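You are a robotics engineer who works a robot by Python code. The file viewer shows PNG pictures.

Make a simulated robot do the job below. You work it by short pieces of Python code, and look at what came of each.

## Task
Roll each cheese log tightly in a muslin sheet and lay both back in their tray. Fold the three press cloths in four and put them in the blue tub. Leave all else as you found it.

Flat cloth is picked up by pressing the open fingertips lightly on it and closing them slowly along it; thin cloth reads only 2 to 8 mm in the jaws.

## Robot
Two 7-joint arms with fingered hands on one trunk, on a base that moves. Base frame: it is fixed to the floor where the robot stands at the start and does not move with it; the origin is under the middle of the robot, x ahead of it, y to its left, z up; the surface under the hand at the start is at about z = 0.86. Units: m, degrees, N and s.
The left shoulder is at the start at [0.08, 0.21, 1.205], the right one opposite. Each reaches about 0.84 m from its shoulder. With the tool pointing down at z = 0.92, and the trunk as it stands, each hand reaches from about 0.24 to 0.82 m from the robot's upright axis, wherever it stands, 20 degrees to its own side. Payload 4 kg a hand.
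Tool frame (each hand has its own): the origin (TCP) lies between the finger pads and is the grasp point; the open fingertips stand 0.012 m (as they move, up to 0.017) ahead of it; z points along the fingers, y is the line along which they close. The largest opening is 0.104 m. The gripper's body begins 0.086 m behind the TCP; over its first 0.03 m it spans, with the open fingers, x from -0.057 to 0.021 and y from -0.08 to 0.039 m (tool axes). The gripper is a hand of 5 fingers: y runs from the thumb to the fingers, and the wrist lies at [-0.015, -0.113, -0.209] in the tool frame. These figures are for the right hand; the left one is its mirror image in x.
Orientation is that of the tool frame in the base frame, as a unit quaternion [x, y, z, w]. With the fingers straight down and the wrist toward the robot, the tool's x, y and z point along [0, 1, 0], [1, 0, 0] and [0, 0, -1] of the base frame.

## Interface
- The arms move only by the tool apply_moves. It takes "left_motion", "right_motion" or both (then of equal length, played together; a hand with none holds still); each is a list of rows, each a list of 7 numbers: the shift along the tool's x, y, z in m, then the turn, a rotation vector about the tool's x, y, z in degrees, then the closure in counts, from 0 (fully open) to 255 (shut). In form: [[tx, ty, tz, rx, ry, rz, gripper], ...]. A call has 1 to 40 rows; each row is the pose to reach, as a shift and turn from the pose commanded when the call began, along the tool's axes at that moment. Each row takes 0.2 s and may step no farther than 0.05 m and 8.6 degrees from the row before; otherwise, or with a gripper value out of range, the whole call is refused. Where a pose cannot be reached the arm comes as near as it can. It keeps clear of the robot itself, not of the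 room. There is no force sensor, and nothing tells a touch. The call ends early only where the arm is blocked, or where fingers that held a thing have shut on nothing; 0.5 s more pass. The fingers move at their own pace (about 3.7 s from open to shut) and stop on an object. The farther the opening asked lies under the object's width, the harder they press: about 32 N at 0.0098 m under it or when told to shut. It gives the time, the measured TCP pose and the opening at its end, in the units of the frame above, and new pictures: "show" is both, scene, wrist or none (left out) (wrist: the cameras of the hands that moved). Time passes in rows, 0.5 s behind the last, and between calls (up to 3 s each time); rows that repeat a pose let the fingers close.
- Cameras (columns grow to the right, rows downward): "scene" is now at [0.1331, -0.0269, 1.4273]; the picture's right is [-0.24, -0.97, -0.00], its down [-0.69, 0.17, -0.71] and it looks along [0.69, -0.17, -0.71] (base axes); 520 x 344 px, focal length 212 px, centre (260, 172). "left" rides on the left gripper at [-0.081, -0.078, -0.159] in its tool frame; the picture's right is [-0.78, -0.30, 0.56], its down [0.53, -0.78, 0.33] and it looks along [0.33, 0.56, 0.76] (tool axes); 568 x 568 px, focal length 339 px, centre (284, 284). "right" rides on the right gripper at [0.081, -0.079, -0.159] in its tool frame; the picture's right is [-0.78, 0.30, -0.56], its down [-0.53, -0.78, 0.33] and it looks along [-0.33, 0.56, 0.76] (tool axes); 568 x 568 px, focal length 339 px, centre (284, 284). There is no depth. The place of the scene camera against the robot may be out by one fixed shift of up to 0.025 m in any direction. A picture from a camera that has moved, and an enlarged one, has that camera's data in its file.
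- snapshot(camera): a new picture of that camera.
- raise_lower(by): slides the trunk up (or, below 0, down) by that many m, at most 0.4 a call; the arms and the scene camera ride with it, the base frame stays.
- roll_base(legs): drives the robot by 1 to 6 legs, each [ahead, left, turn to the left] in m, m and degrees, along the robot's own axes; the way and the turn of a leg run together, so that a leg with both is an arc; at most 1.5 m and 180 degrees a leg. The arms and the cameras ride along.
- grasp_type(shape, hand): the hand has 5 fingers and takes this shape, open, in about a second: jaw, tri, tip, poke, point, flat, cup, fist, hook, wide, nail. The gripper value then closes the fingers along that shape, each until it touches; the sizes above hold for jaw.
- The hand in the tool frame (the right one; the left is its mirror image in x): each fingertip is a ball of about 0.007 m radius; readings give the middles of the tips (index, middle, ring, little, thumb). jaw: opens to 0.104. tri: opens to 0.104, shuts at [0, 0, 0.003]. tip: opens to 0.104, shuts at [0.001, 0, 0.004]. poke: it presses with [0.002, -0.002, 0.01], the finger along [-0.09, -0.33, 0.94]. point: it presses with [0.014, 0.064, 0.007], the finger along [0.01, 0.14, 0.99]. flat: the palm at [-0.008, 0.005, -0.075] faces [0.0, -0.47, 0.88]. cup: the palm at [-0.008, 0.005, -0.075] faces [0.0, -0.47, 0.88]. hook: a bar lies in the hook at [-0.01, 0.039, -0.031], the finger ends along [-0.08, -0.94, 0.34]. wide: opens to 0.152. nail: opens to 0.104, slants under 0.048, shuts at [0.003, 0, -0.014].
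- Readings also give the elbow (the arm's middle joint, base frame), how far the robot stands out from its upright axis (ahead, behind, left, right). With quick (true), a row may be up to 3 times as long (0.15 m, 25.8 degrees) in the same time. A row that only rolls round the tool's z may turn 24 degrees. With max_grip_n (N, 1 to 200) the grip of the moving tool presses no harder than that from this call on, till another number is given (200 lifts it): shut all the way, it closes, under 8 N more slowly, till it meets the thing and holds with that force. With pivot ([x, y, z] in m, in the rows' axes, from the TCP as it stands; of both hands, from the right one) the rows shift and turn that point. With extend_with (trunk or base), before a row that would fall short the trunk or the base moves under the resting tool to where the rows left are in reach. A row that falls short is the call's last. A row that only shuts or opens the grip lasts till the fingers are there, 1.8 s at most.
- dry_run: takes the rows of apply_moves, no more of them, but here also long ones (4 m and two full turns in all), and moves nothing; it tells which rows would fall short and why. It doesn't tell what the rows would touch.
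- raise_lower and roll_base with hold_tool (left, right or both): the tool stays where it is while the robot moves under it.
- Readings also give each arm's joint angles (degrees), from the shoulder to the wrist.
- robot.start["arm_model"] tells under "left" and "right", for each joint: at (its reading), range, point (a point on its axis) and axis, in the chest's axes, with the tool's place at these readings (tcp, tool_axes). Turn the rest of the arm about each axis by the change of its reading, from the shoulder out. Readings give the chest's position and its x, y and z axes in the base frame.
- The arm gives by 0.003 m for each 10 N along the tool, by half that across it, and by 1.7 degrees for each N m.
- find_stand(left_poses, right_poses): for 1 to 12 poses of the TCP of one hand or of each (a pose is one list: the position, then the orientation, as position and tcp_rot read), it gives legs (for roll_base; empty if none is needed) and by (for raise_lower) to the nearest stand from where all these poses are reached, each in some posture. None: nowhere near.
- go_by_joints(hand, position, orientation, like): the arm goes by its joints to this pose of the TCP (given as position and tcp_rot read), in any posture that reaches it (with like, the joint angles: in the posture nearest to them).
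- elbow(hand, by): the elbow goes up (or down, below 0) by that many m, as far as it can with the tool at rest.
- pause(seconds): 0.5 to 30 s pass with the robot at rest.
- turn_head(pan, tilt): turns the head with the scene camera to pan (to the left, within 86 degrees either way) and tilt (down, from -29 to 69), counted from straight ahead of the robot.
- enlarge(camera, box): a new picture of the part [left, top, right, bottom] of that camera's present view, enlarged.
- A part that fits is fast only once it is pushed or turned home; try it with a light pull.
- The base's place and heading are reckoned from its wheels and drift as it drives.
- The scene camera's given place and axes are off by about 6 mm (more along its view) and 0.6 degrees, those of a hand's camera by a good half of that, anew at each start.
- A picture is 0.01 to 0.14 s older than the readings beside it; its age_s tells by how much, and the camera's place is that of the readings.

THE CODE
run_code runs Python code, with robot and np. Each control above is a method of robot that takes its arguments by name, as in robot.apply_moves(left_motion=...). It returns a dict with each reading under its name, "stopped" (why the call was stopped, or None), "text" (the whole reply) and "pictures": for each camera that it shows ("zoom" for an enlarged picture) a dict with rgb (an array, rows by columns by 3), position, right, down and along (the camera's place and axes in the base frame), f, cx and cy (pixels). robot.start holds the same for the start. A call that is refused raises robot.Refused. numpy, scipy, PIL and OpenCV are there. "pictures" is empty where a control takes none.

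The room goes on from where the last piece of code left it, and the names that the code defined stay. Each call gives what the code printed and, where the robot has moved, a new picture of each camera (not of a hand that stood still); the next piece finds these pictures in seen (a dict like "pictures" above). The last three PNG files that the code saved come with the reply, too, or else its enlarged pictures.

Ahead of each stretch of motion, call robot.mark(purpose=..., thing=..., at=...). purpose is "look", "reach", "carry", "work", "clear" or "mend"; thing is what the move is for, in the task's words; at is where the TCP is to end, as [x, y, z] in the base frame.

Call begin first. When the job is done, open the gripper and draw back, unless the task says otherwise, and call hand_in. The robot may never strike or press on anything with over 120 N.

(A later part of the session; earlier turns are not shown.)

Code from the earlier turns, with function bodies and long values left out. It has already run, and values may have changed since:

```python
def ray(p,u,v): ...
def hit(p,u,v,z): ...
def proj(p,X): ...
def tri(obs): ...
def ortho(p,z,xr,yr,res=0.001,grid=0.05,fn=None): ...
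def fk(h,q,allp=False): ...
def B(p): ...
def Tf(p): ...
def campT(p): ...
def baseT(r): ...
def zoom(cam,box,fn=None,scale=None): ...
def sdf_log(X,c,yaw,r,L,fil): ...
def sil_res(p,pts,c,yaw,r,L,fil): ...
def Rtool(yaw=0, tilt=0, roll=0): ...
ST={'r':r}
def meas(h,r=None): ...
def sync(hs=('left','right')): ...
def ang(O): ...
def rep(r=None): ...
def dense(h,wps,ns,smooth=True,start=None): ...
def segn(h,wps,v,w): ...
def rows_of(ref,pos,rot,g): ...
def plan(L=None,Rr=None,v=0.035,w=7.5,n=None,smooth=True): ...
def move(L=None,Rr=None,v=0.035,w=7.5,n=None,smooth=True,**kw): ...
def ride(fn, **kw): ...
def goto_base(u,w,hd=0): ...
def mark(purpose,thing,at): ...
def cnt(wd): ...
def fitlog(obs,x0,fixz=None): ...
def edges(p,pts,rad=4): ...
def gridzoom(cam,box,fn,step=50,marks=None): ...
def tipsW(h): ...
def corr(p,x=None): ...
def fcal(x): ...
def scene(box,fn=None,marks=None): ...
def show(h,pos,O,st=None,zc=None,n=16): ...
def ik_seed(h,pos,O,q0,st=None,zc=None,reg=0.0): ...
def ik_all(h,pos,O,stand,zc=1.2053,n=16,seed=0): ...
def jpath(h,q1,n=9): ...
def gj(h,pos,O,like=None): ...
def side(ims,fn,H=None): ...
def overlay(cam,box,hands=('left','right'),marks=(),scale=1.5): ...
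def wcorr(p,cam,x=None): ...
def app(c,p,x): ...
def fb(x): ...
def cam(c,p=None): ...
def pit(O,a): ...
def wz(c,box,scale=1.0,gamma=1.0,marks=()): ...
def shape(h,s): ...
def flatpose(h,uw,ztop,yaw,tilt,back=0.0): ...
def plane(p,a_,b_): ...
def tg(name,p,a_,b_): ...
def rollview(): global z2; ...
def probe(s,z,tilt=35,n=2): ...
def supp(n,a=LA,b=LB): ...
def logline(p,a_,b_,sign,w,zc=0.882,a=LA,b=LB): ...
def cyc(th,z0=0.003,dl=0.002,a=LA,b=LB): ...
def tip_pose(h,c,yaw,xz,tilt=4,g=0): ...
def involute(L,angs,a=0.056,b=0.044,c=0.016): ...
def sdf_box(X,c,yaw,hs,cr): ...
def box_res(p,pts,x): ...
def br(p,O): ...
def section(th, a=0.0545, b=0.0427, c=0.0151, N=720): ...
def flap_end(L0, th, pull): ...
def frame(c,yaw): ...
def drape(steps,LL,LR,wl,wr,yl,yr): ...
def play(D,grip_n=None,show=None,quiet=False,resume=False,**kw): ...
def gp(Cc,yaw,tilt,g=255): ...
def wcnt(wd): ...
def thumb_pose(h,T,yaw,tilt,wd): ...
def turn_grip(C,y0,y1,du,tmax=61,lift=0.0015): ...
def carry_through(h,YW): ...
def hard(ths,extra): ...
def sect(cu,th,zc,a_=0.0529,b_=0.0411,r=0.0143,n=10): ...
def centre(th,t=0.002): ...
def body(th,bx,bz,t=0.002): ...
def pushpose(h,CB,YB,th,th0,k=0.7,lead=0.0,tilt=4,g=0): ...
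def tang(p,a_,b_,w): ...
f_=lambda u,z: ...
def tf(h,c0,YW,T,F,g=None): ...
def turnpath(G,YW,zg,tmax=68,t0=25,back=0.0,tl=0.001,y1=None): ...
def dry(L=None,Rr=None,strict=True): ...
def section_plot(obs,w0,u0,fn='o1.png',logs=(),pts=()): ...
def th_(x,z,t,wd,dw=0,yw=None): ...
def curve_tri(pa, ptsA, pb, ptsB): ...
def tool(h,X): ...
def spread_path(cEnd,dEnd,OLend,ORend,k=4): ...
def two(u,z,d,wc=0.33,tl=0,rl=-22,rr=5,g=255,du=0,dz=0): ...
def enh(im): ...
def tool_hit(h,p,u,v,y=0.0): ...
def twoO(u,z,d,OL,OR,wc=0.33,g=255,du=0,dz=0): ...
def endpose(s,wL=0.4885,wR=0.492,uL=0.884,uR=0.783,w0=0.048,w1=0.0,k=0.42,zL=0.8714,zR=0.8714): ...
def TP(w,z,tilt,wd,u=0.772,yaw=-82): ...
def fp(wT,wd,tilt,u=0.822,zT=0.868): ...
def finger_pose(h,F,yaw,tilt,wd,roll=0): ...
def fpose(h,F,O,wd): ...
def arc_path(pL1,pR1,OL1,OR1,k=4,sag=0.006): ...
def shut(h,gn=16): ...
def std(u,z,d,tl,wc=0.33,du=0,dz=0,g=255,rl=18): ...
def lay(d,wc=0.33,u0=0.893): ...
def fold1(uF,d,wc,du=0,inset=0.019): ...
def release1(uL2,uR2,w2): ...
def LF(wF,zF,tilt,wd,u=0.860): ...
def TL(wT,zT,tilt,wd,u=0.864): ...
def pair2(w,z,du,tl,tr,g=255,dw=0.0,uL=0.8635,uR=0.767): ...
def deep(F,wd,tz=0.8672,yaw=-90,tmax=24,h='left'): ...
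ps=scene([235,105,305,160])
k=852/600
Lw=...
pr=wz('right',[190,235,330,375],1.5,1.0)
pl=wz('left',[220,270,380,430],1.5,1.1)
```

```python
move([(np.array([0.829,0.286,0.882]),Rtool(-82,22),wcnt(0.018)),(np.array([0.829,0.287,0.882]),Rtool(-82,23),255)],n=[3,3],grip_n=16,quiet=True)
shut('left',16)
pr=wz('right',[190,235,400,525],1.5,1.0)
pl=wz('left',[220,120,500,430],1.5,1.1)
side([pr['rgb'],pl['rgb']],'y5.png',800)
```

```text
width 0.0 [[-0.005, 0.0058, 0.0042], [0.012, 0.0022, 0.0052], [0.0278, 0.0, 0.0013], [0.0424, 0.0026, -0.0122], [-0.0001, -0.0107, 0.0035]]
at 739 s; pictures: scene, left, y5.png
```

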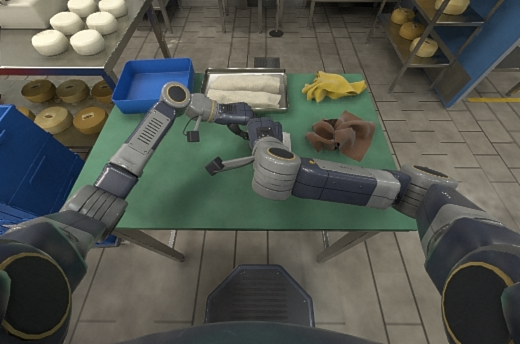

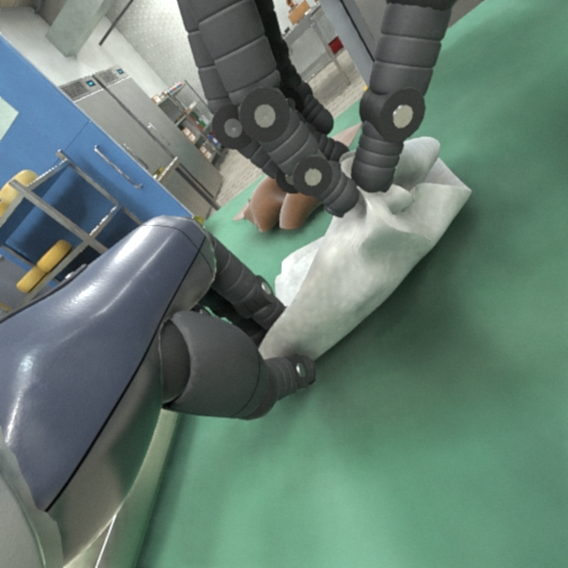

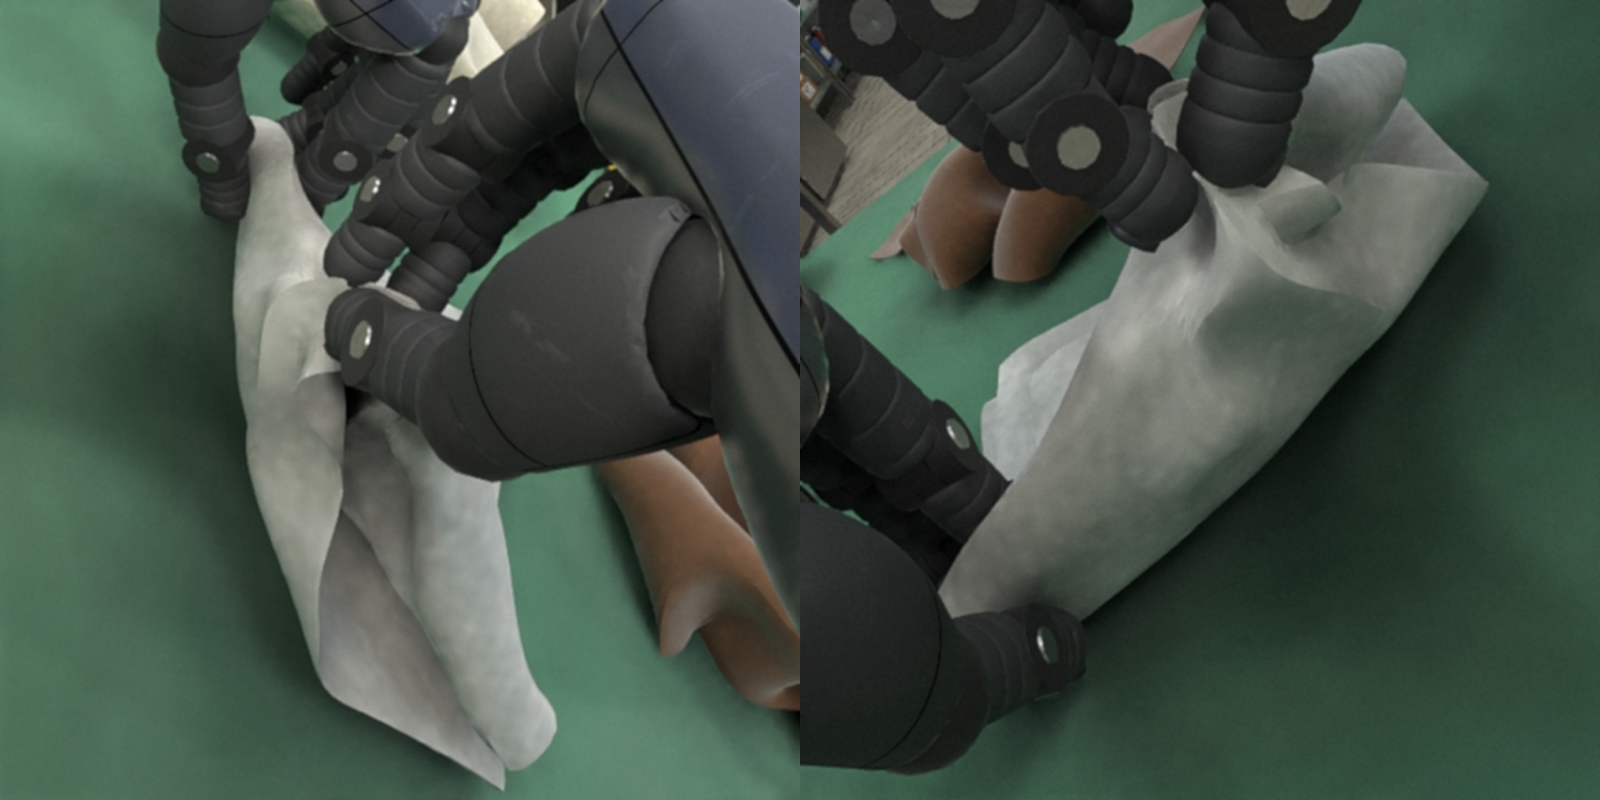

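```python
mark('carry','white press cloth',[0.80,0.28,1.03])
Lw=[(np.array([0.840,0.287,0.925]),Rtool(-80,20),255),(np.array([0.846,0.29,0.98]),Rtool(-74,16),255),(np.array([0.843,0.305,1.03]),Rtool(-64,14),255)]
Rw=[(np.array([0.749,0.273,0.955]),Rtool(7,18),255),(np.array([0.751,0.268,0.985]),Rtool(10,14),255),(np.array([0.755,0.265,1.03]),Rtool(17,12),255)]
for a,b in zip(Lw,Rw): print(np.linalg.norm(a[0]-b[0]))
dry(Lw,Rw)
move(Lw,Rw,n=[4,4,4])
```

```text
0.09683491106000969
0.09764220398987312
0.09666436778875653
every row is in reach
t=741.7 stopped: None base [0.3012 0.2609 0.9   ] chest z 1.205
  left [0.8422 0.305  1.0303] ytr [-63.7  14.2   0.3] err mm [-0.8  0.   0.3] w 0.0000 elbow [0.59 0.63 1.06] q [ 32  63 -57  88  78 -71 -24]
  right [0.7552 0.265  1.0311] ytr [17.3 12.5  0. ] err mm [0.2 0.  1.1] w 0.0048 elbow [ 0.62 -0.05  1.06] q [ 20  62 -70 118  26 -97  56]
at 742 s; pictures: scene, right, left
```

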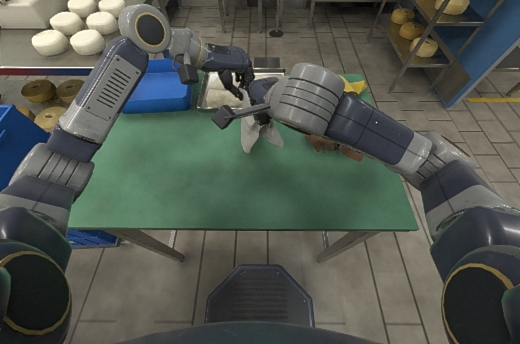

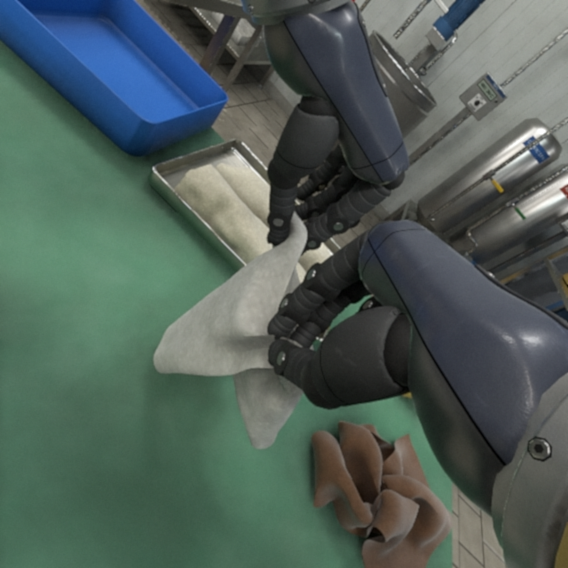

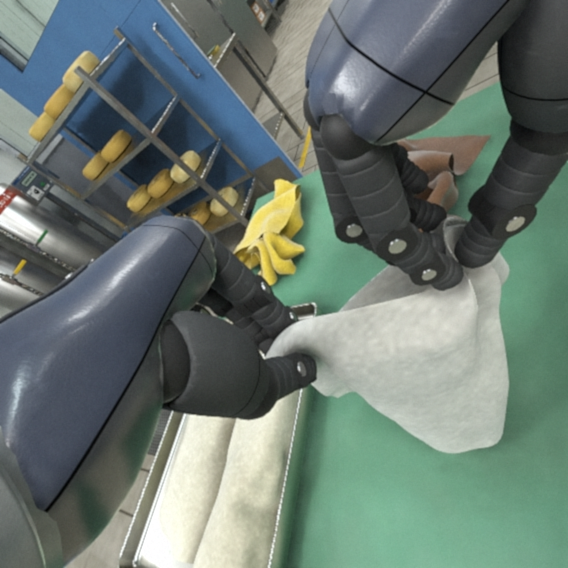

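```python
pr=wz('right',[130,190,400,460],1.5,1.0)
pl=wz('left',[250,200,530,480],1.5,1.3)
ps=scene([225,60,305,165])
side([pr['rgb'],pl['rgb']],'y6.png',800); side([ps['rgb']],'y7.png')
```

```text
at 742 s; pictures: y6.png, y7.png
```

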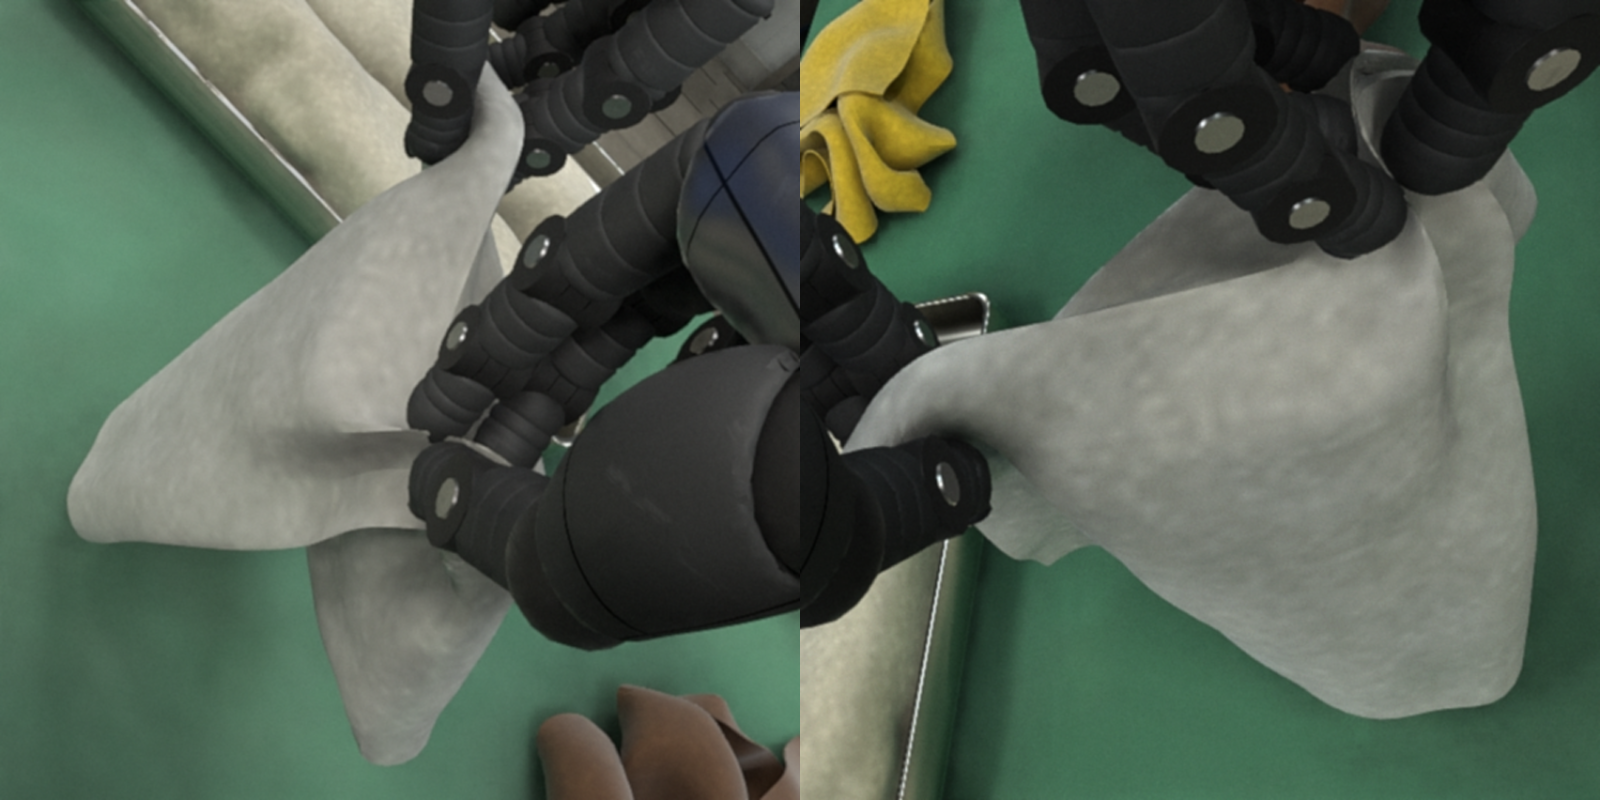

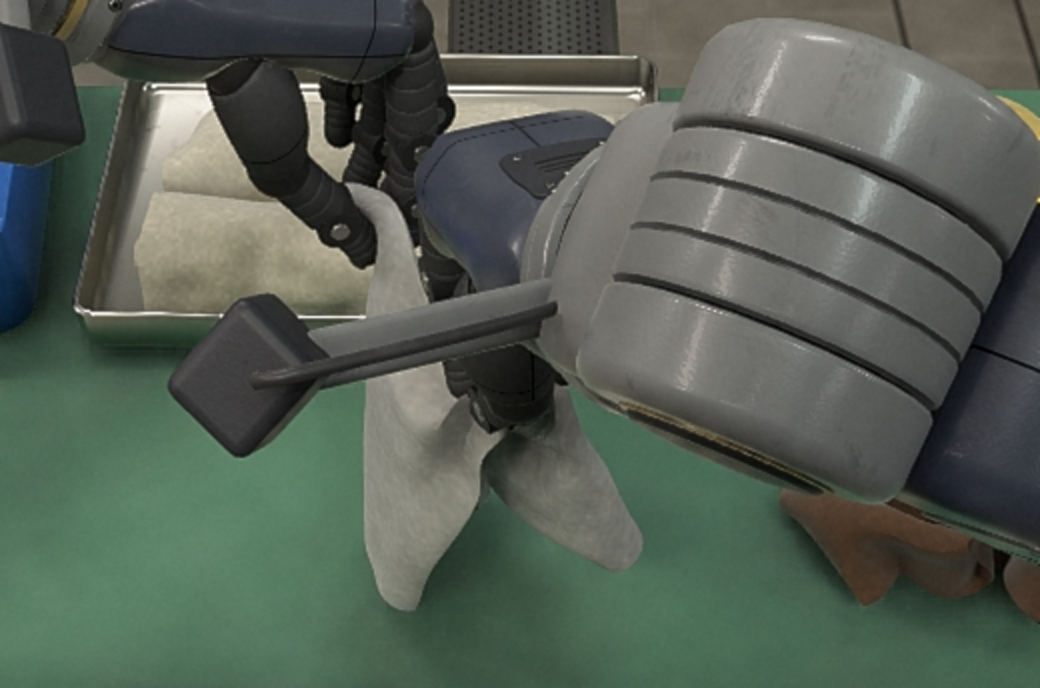

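View /workdir/runs/start0/y6.png

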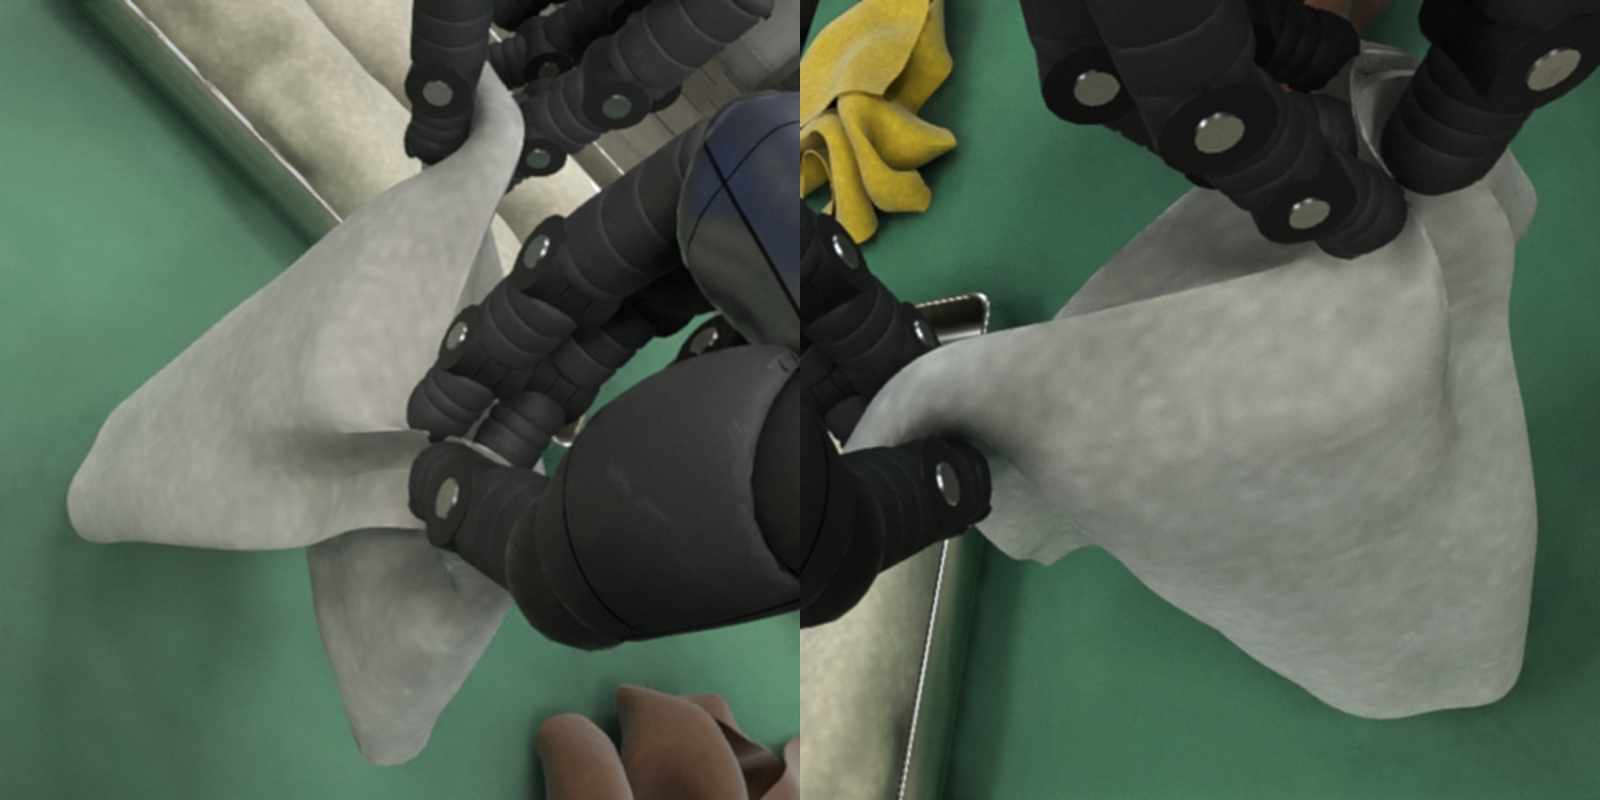

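```python
k=852/800
X,e=tri([(pr,437*k,92*k),(pl,148*k,484*k),(ps,340,232)]); print('thumb IP',tool('left',X),e)
for nm,(x,y) in dict(thumb_out1=(322,240),thumb_out2=(285,205),thumb_out3=(250,180),thumb_out4=(212,110),thumb_out5=(207,80),fin_pip=(452,108),mcp=(425,10)).items(): print(nm,np.round(tool_hit('left',ps,x,y,0)*0+ (lambda o,d:(o+d*(0-o[0])/d[0]))(*(lambda P,O,od:(O.T@(od[0]-P),O.T@od[1]))(*meas('left'),ray(ps,x,y))),3))
print('R idx DIP',tool('right',tri([(pr,458*k,335*k),(pl,508*k,213*k)])[0]),'PIP',tool('right',tri([(pr,537*k,247*k),(pl,420*k,132*k)])[0]),'thumb IP',tool('right',tri([(pr,447*k,497*k),(pl,755*k,70*k)])[0]))
print('lobe1',tri([(pr,70*k,500*k),(ps,398,608)]),'lobe2',tri([(pr,385*k,762*k),(ps,628,565)]))
```

```text
thumb IP [-0.0091 -0.0189 -0.0166] [array([ 0.9, -2.2]), array([-2.7, -1.1]), array([0.5, 2.7])]
thumb_out1 [ 0.    -0.025 -0.01 ]
thumb_out2 [-0.    -0.032 -0.033]
thumb_out3 [ 0.    -0.039 -0.049]
thumb_out4 [ 0.    -0.04  -0.081]
thumb_out5 [ 0.    -0.037 -0.091]
fin_pip [-0.     0.037 -0.034]
mcp [ 0.     0.038 -0.075]
R idx DIP [ 0.0147  0.0174 -0.0104] PIP [ 0.0176  0.0258 -0.0348] thumb IP [ 0.0103 -0.0161 -0.0188]
lobe1 (array([0.7988, 0.3103, 0.8397]), [array([2.5, 0.5]), array([-1.4,  0.8])]) lobe2 (array([0.7521, 0.2091, 0.9397]), [array([-0.3,  0.2]), array([ 0.1, -0.2])])
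at 742 s; pictures: none, as the robot has not moved
```

```python
polyL=np.array([(330,560),(420,640),(520,700),(580,717),(690,700),(722,665),(735,520),(715,330)])*k
curve_tri(pr,[(70*k,500*k),(110*k,410*k),(100*k,540*k),(200*k,545*k)],pl,polyL)
for z in (0.88,0.90,0.92,0.94): print(z,np.round(hit(ps,398,608,z),3),np.round(hit(pr,70*k,500*k,z),3),np.round(hit(pl,580*k,717*k,z),3),np.round(hit(pl,720*k,670*k,z),3),np.round(hit(pl,248*k,565*k,z),3))
```

```text
(74.55, 532.5) [0.7989 0.311  0.8387] err 0.1 [686. 753.]
(117.14999999999999, 436.65) [0.7584 0.32   0.9569] err 0.2 [771. 684.]
(106.5, 575.1) [0.7675 0.2971 0.8929] err 0.2 [774. 647.]
(213.0, 580.425) [0.7559 0.2817 0.9462] err 0.6 [776. 487.]
0.88 [0.771 0.306 0.88 ] [0.777 0.311 0.88 ] [0.804 0.322 0.88 ] [0.772 0.308 0.88 ] [0.907 0.287 0.88 ]
0.9 [0.757 0.304 0.9  ] [0.766 0.311 0.9  ] [0.799 0.326 0.9  ] [0.769 0.313 0.9  ] [0.894 0.293 0.9  ]
0.92 [0.743 0.303 0.92 ] [0.755 0.311 0.92 ] [0.793 0.329 0.92 ] [0.766 0.317 0.92 ] [0.881 0.299 0.92 ]
0.94 [0.729 0.301 0.94 ] [0.745 0.311 0.94 ] [0.787 0.332 0.94 ] [0.762 0.321 0.94 ] [0.868 0.305 0.94 ]
at 742 s; pictures: none, as the robot has not moved
```

```python
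pf=scene([0,60,200,300],'y8.png')
print('caster',hit(pf,*proj(pf,np.array([0.7,1.0,0.0])),0.0))
st=(0.41,0.39,12)
show('left',np.array([1.11,0.68,0.888]),Rtool(-15,25),st)
show('right',np.array([1.118,0.585,0.888]),Rtool(60,20),st)
show('right',np.array([1.118,0.585,0.888]),Rtool(55,22,-10),st)
show('left',np.array([0.84,0.66,1.04]),Rtool(-15,12),st)
show('right',np.array([0.85,0.565,1.04]),Rtool(60,12),st)
```

```text
caster [0.6999 1.0001 0.    ]
left [1.11  0.68  0.888] 16
    [  8.  48. -11.  47.  45. -41. -43.] [0.64 0.69 0.99]
    [ 18.  51. -37.  47.  58. -35. -34.] [0.63 0.73 1.  ]
    [ 24.  57. -59.  47.  70. -27. -28.] [0.63 0.77 1.03]
    [ 27.  63. -76.  47.  82. -21. -24.] [0.63 0.8  1.06]
right [1.118 0.585 0.888] 16
    [ -0.  70. -72.  22. 110. -32. -54.] [0.81 0.24 1.1 ]
    [ -3.  66. -45.  22.  84. -37. -53.] [0.79 0.26 1.07]
    [ -4.  65. -38.  22.  77. -38. -54.] [0.79 0.26 1.06]
    [ -8.  63. -18.  22.  60. -42. -56.] [0.78 0.28 1.05]
right [1.118 0.585 0.888] 16
    [  4.  66. -74.  37.  75. -21. -25.] [0.8  0.22 1.08]
    [  2.  62. -58.  37.  64. -26. -29.] [0.79 0.23 1.06]
    [ -0.  60. -49.  37.  59. -28. -32.] [0.78 0.24 1.04]
    [ -8.  55. -19.  37.  42. -35. -42.] [0.75 0.28 1.02]
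left [0.84 0.66 1.04] 16
    [  19.   35.  -11.  118.   33. -105.  -12.] [0.57 0.7  0.95]
    [ 46.  44. -44. 118.  47. -93.   3.] [0.53 0.79 0.98]
    [ 54.  50. -54. 118.  52. -86.   8.] [0.52 0.82 1.  ]
    [ 67.  75. -77. 118.  64. -63.  23.] [0.48 0.9  1.13]
right [0.85  0.565 1.04 ] 16
    [ 22.  80. -78. 104.  56. -62.  36.] [0.82 0.13 1.15]
    [ 18.  68. -68. 104.  49. -72.  28.] [0.8  0.16 1.09]
    [  9.  55. -51. 104.  39. -83.  16.] [0.77 0.2  1.02]
    [ -9.  44. -26. 104.  27. -92.   2.] [0.72 0.26 0.98]
at 742 s; pictures: y8.png
```

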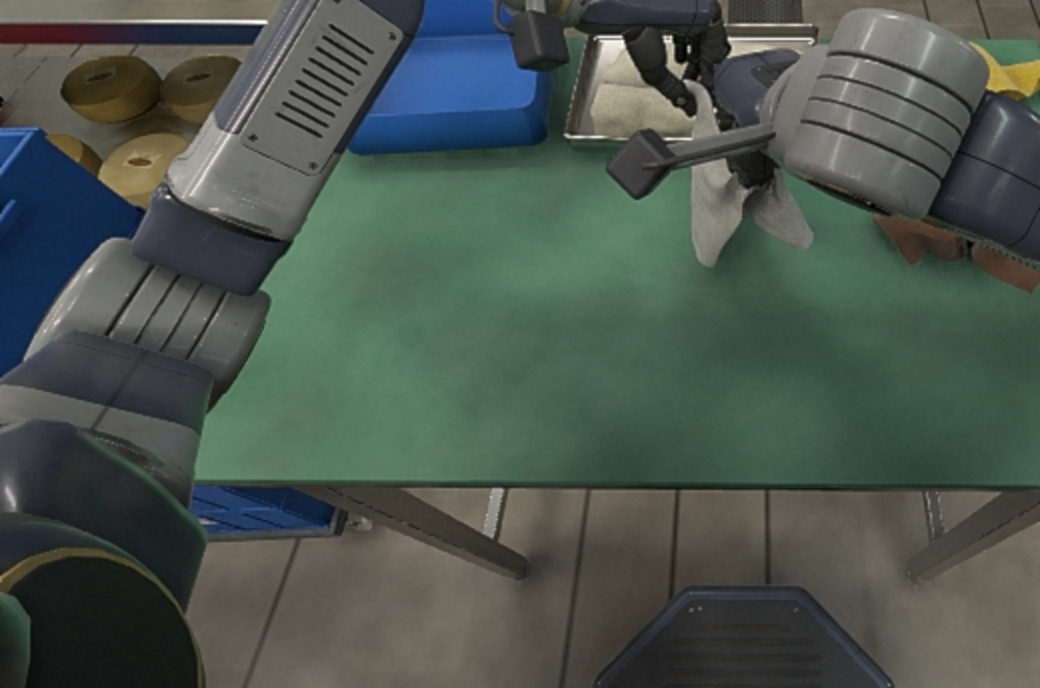

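```python
print('caster',hit(pf,362,528,0.03),'dolly corner',hit(pf,340,535,0.12),[np.round(hit(pf,40,130,z),2) for z in (0.7,0.8,0.9,1.0)])
def pairpose(c,hd,d,yl,yr,tl,tr,rl=0,rr=0,g=255,dz=0):
    # c centre, hd heading of the pad's normal; yl,yr hand yaws (absolute)
    v=np.array([-np.sin(np.radians(hd)),np.cos(np.radians(hd)),0]); c=np.array(c,float)
    return (c+v*d/2+[0,0,dz/2],Rtool(yl,tl,rl),g),(c-v*d/2-[0,0,dz/2],Rtool(yr,tr,rr),g)
def unzip(W): return [a for a,b in W],[b for a,b in W]
W=[pairpose([0.795,0.31,1.042],-45,0.097,-52,28,14,13),pairpose([0.79,0.345,1.048],-25,0.097,-40,38,14,14),pairpose([0.785,0.385,1.05],-6,0.097,-28,47,14,15,0,-3)]
Lw,Rw=unzip(W); dry(Lw,Rw)
```

```text
caster [0.6661 1.0907 0.03  ] dolly corner [0.6352 1.0756 0.12  ] [array([1.14, 1.4 , 0.7 ]), array([1.04, 1.23, 0.8 ]), array([0.93, 1.07, 0.9 ]), array([0.83, 0.91, 1.  ])]
every row is in reach
at 742 s; pictures: scene
```

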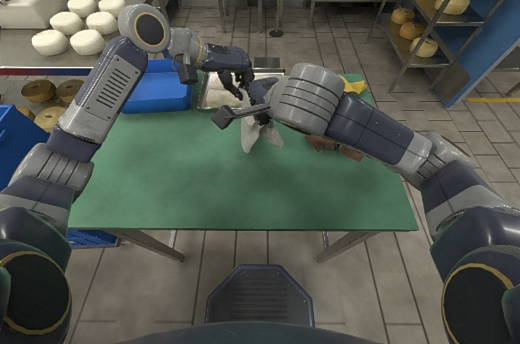

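```python
mark('carry','white press cloth to the blue tub',[1.11,0.68,0.89])
move(Lw,Rw,n=[4,4,4],quiet=True)
goto_base(0.41,0.39,12)
pr=wz('right',[0,0,568,568],1.0,1.0)
pl=wz('left',[0,0,568,568],1.0,1.2)
```

```text
t=747.2 stopped: None base [ 0.4089  0.3829 11.8   ] chest z 1.206
  left [0.8574 0.6519 1.05  ] ytr [-16.9  14.2   0. ] err mm [1.1 7.3 0. ] w 0.0000 elbow [0.52 0.84 1.03] q [ 57  56 -59 117  56 -79  10]
  right [0.8662 0.5549 1.05  ] ytr [58.  15.2 -3.2] err mm [1.6 6.9 0. ] w 0.0048 elbow [0.8  0.15 1.08] q [ 18  66 -66 106  44 -73  27]
at 747 s; pictures: scene, right, left, 922_zoom.png, 923_zoom.png
```

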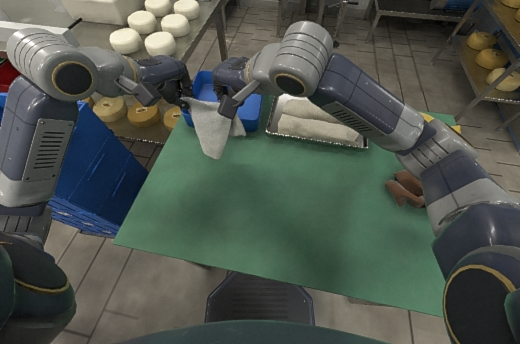

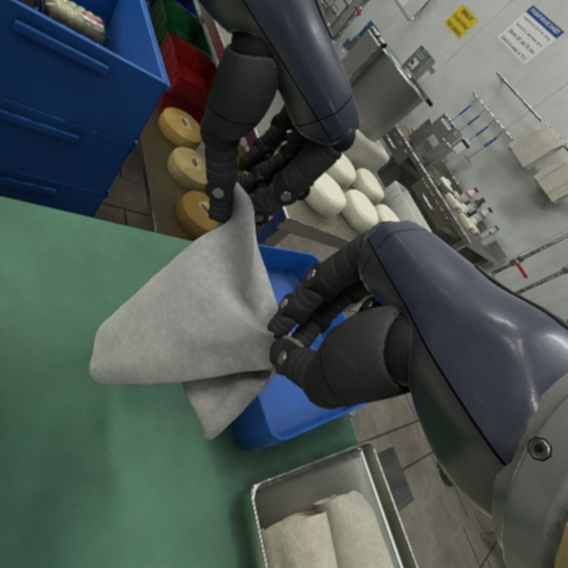

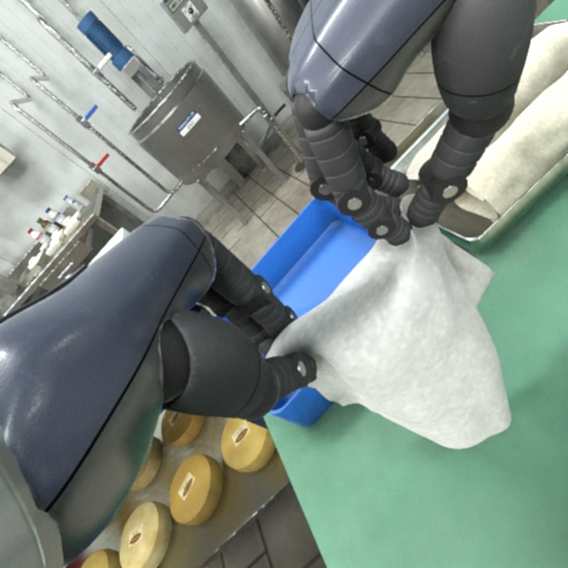

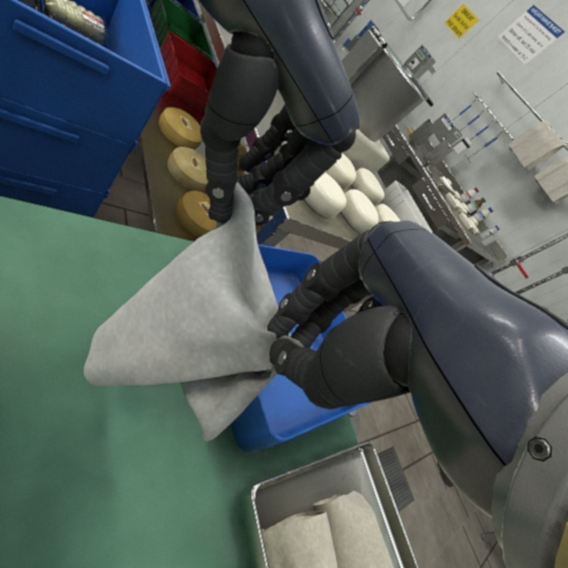

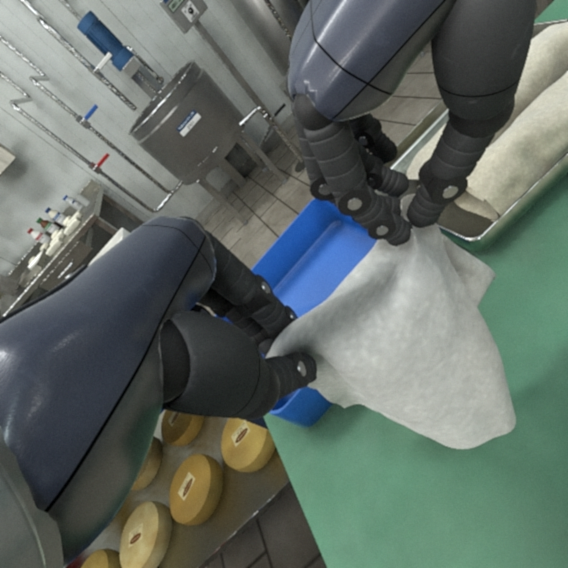

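```python
r=robot.snapshot(camera='scene'); print(r.keys())
if 'left_position' in r: ST['r']=r; rep()
tubc=np.array([(0.934,0.743,0.92),(0.953,0.507,0.92),(1.169,0.527,0.92),(1.147,0.762,0.92)])
def edgepts(c,n=8): return [c[i]+(c[(i+1)%4]-c[i])*s for i in range(4) for s in np.linspace(0,1,n,endpoint=False)]
trayc=np.array([(0.943,0.478,0.889),(0.943,0.173,0.889),(1.15,0.173,0.889),(1.15,0.478,0.889)])
M=edgepts(tubc)+edgepts(trayc)
pr=wz('right',[190,220,430,520],1.5,0.8,marks=M)
pl=wz('left',[230,170,500,440],1.5,0.9,marks=M)
ps=scene([170,60,380,160],'z2.png',marks=M)
side([pr['rgb'],pl['rgb']],'z1.png',852)
```

```text
dict_keys(['stopped', 'text', 'taken', 'pictures'])
at 748 s; pictures: z2.png, z1.png
```

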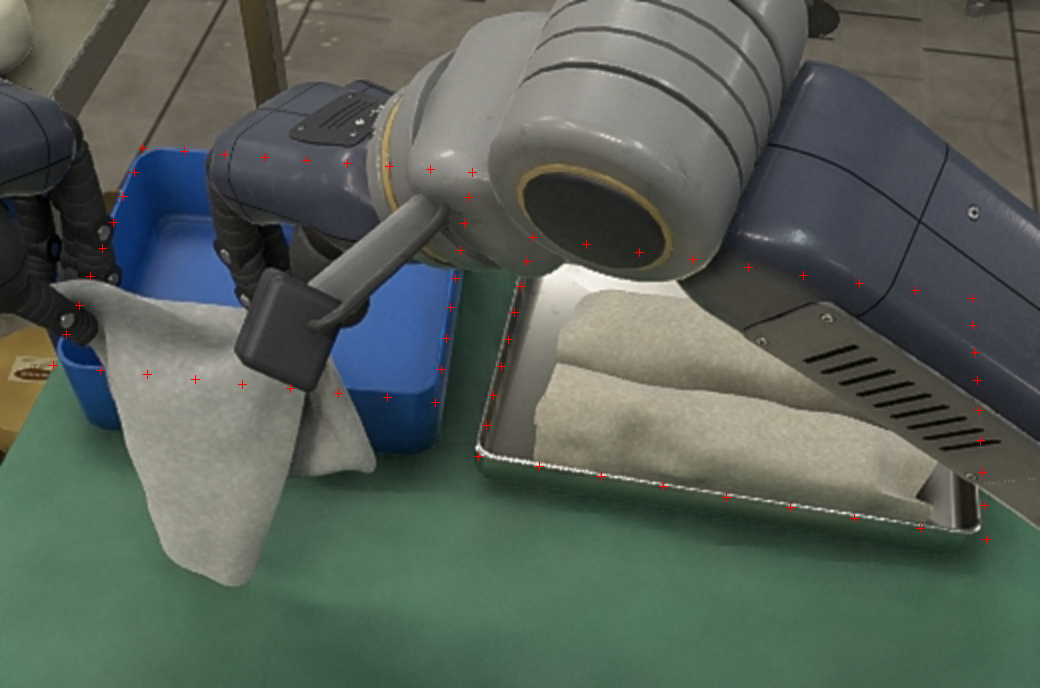

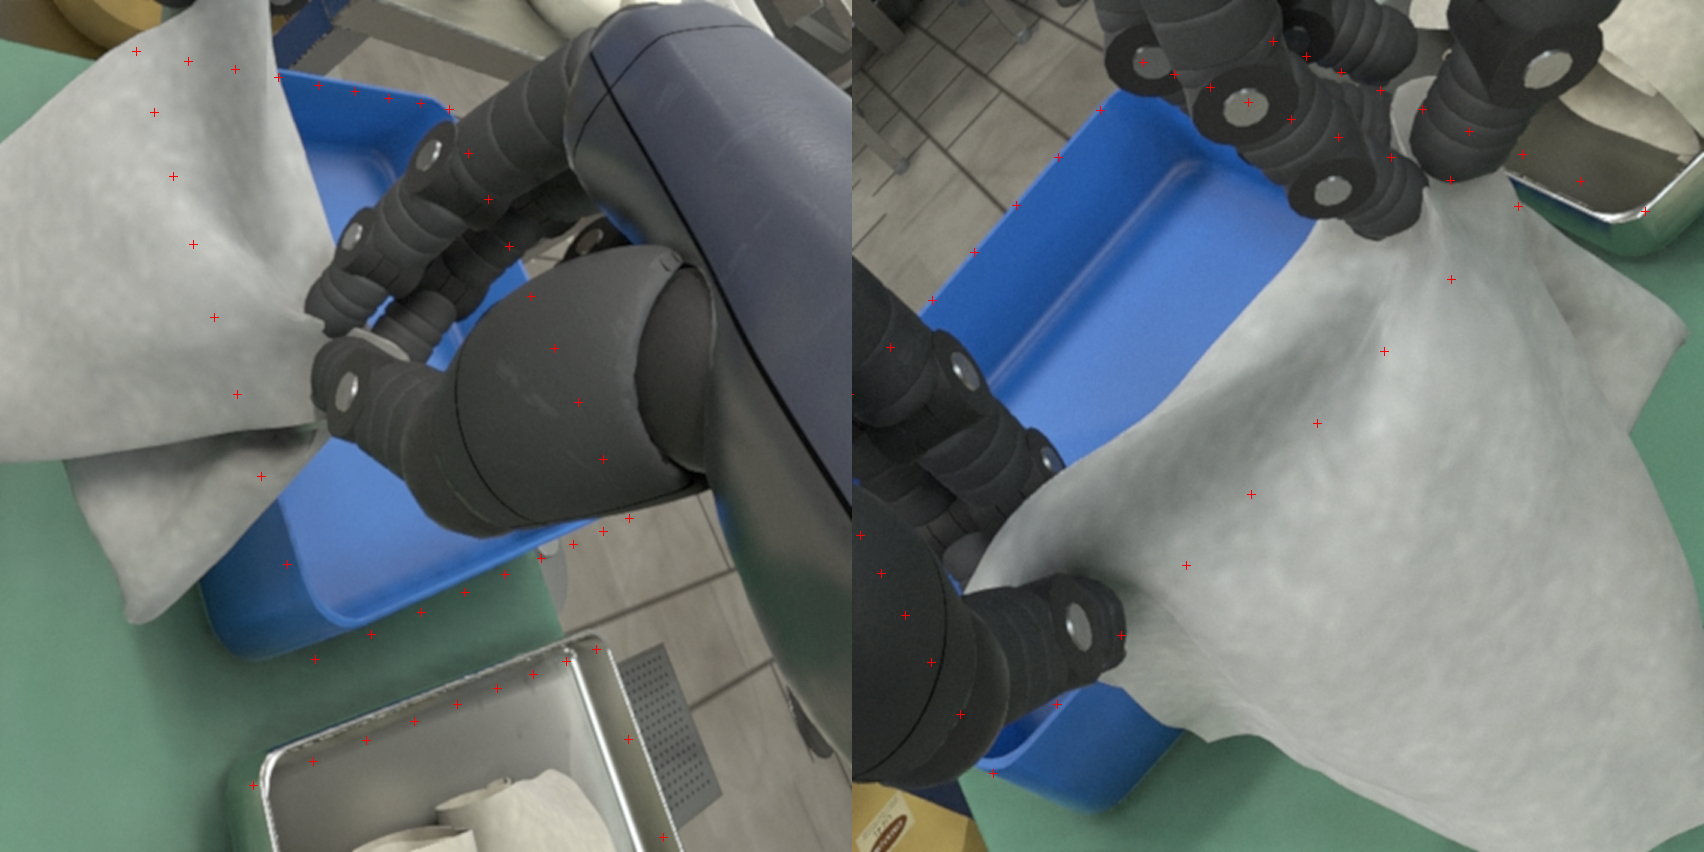

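```python
r=robot.pause(seconds=0.5); ST['r']=r; rep(); print(r['robot x, y, heading'],r['chest position'],r['chest axes'])
pr=wz('right',[190,220,430,520],1.5,0.8,marks=M)
pl=wz('left',[230,170,500,440],1.5,0.9,marks=M)
side([pr['rgb'],pl['rgb']],'z3.png',852)
```

```text
t=748.9 stopped: None base [ 0.4089  0.3828 11.8   ] chest z 1.206
  left [0.8574 0.6518 1.0501] ytr [-16.9  14.2   0. ] err mm [1.1 7.2 0.1] w 0.0000 elbow [0.52 0.84 1.03] q [ 57  56 -59 117  56 -79  10]
  right [0.8663 0.5545 1.05  ] ytr [58.  15.1 -3.3] err mm [1.6 6.6 0. ] w 0.0048 elbow [0.8  0.15 1.08] q [ 18  66 -66 106  44 -73  27]
[0.5597, -0.0214, -33.5] [0.5666, -0.0196, 1.206] [[0.8339, -0.5519, -0.0026], [0.5519, 0.8339, -0.0006], [0.0025, -0.0009, 1.0]]
at 749 s; pictures: scene, z3.png
```

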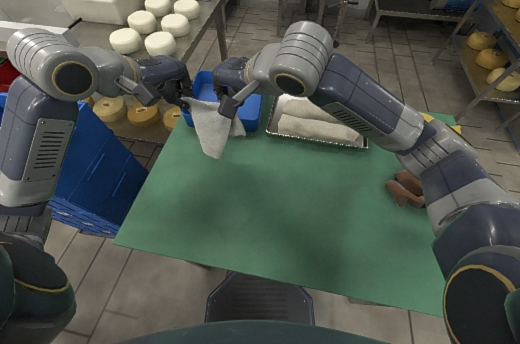

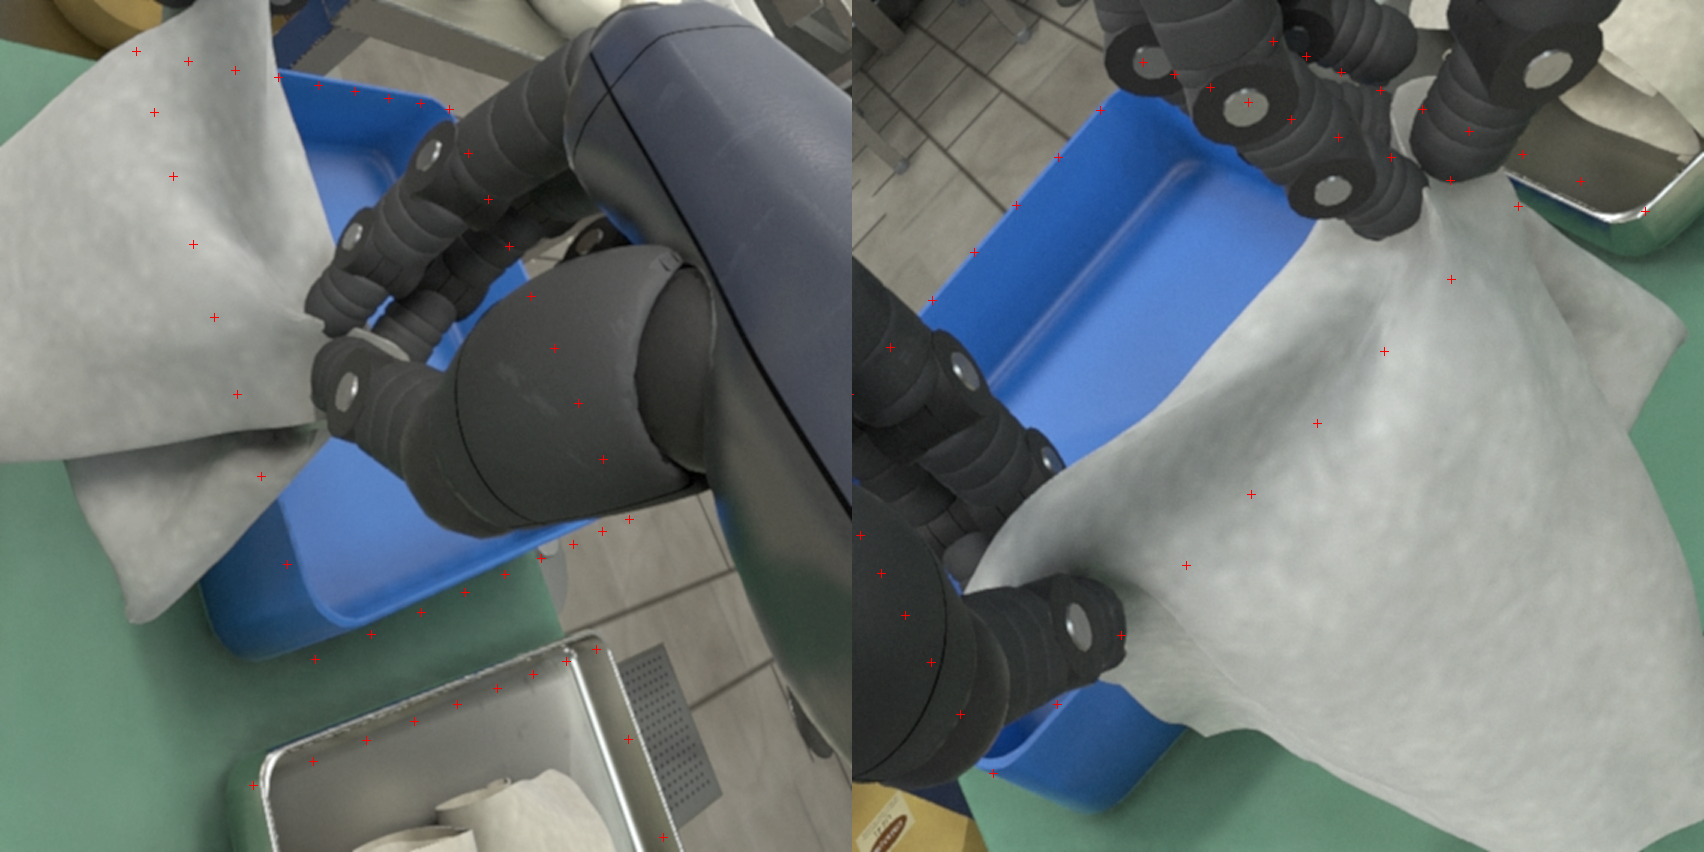

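```python
sync()
print('right rim',[np.round(hit(pr,x,y,0.92)[:2],4) for x,y in [(370,622),(480,575),(600,520)]])
print('near rim',[np.round(hit(pr,x,y,0.92)[:2],4) for x,y in [(280,492),(300,570)]],[np.round(hit(pl,x-852,y,0.92)[:2],4) for x,y in [(1085,685),(1035,750)]])
print('left rim',[np.round(hit(pr,x,y,0.92)[:2],4) for x,y in [(282,68),(420,96)]],[np.round(hit(pl,x-852,y,0.92)[:2],4) for x,y in [(975,768)]])
print('far rim',[np.round(hit(pr,x,y,0.92)[:2],4) for x,y in [(524,262)]],[np.round(hit(pl,x-852,y,0.92)[:2],4) for x,y in [(920,312),(1105,100)]])
print('far floor',[np.round(hit(pl,x-852,y,0.866)[:2],4) for x,y in [(1000,395),(1160,190)]])
```

```text
right rim [array([0.9806, 0.5133]), array([1.0454, 0.5192]), array([1.143 , 0.5294])]
near rim [array([0.9546, 0.5602]), array([0.9552, 0.5342])] [array([0.9346, 0.7025]), array([0.9298, 0.727 ])]
left rim [array([1.018, 0.757]), array([1.123 , 0.7655])] [array([0.9406, 0.7482])]
far rim [array([1.1634, 0.6654])] [array([1.1556, 0.6819]), array([1.1696, 0.5514])]
far floor [array([1.137 , 0.6856]), array([1.1625, 0.5602])]
at 749 s; pictures: none, as the robot has not moved
```

```python
mark('carry','white press cloth into the blue tub',[1.10,0.69,0.895])
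W=[pairpose([0.868,0.618,1.005],5,0.098,-17,58,15,15,0,-4),pairpose([0.90,0.626,0.985],5,0.099,-17,57,17,16,0,-5),pairpose([0.955,0.631,0.98],5,0.099,-17,56,20,17,0,-7),pairpose([1.005,0.635,0.962],5,0.099,-17,55,22,18,0,-9)]
Lw,Rw=unzip(W); dry(Lw,Rw)
move(Lw,Rw,n=[3,3,4,4])
```

```text
every row is in reach
t=752.2 stopped: None base [ 0.4089  0.3828 11.8   ] chest z 1.206
  left [1.0008 0.6841 0.9612] ytr [-16.8  22.    0.2] err mm [ 0.1 -0.2 -0.8] w 0.0000 elbow [0.55 0.81 1.01] q [ 45  50 -60  85  54 -50 -10]
  right [1.0093 0.5865 0.9614] ytr [55.2 18.1 -8.5] err mm [-0.   0.8 -0.6] w 0.0044 elbow [0.8  0.17 1.06] q [ 13  63 -70  75  40 -47  12]
at 752 s; pictures: scene, right, left
```

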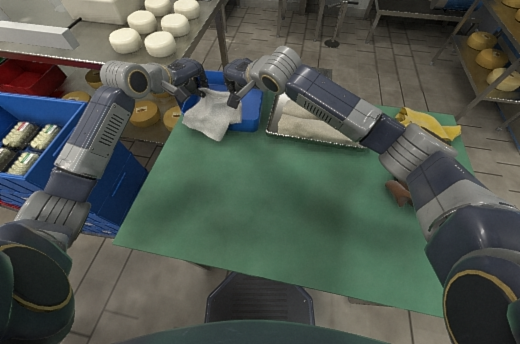

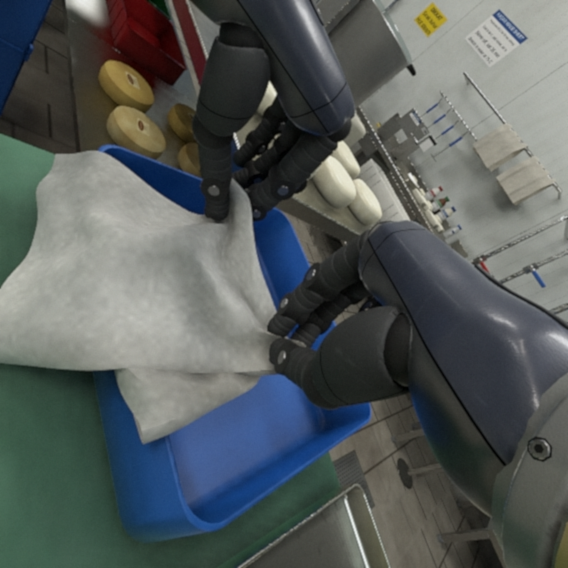

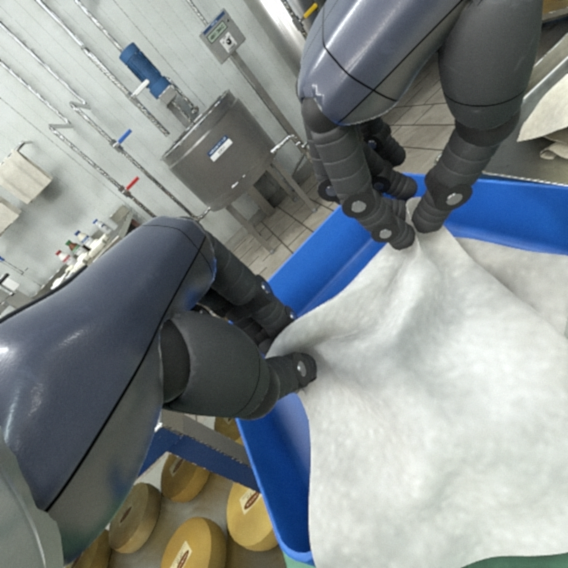

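```python
ps=scene([172,62,278,148],'z4.png')
pr=cam('right')
for nm,(x,y),z in [('lobe2 tip',(142,442),0.922),('a',(117,371),0.922),('topflap nearleft',(55,155),0.92),('b',(100,151),0.922)]: print(nm,np.round(hit(pr,x,y,z),3))
```

```text
lobe2 tip [0.941 0.558 0.922]
a [0.933 0.591 0.922]
topflap nearleft [0.912 0.717 0.92 ]
b [0.937 0.734 0.922]
at 752 s; pictures: z4.png
```

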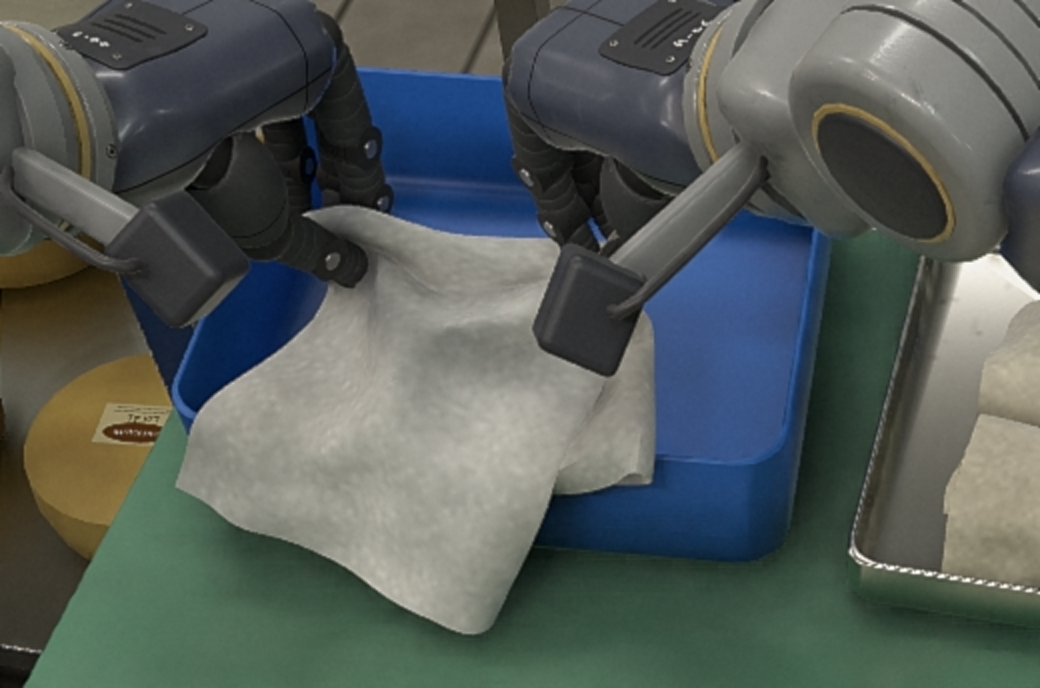

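```python
mark('mend','white press cloth: lay it down to move the right pinch onto the fold',[0.86,0.44,0.885])
W=[pairpose([0.975,0.633,1.015],5,0.098,-17,56,20,17,0,-7),
   pairpose([0.885,0.64,1.04],-12,0.098,-28,45,16,15,0,-4),
   pairpose([0.825,0.655,1.03],-42,0.098,-50,28,14,12,0,0),
   pairpose([0.815,0.65,0.99],-66,0.098,-70,14,14,8,0,0),
   pairpose([0.82,0.60,0.945],-78,0.098,-80,8,16,6,0,0),
   pairpose([0.822,0.52,0.91],-84,0.099,-86,5,18,5,0,0),
   pairpose([0.822,0.44,0.886],-86,0.099,-88,4,20,4,0,0,dz=0.006)]
Lw,Rw=unzip(W); dry(Lw[:4],Rw[:4]); dry(Lw,Rw)
```

```text
every row is in reach
every row is in reach
at 752 s; pictures: scene
```

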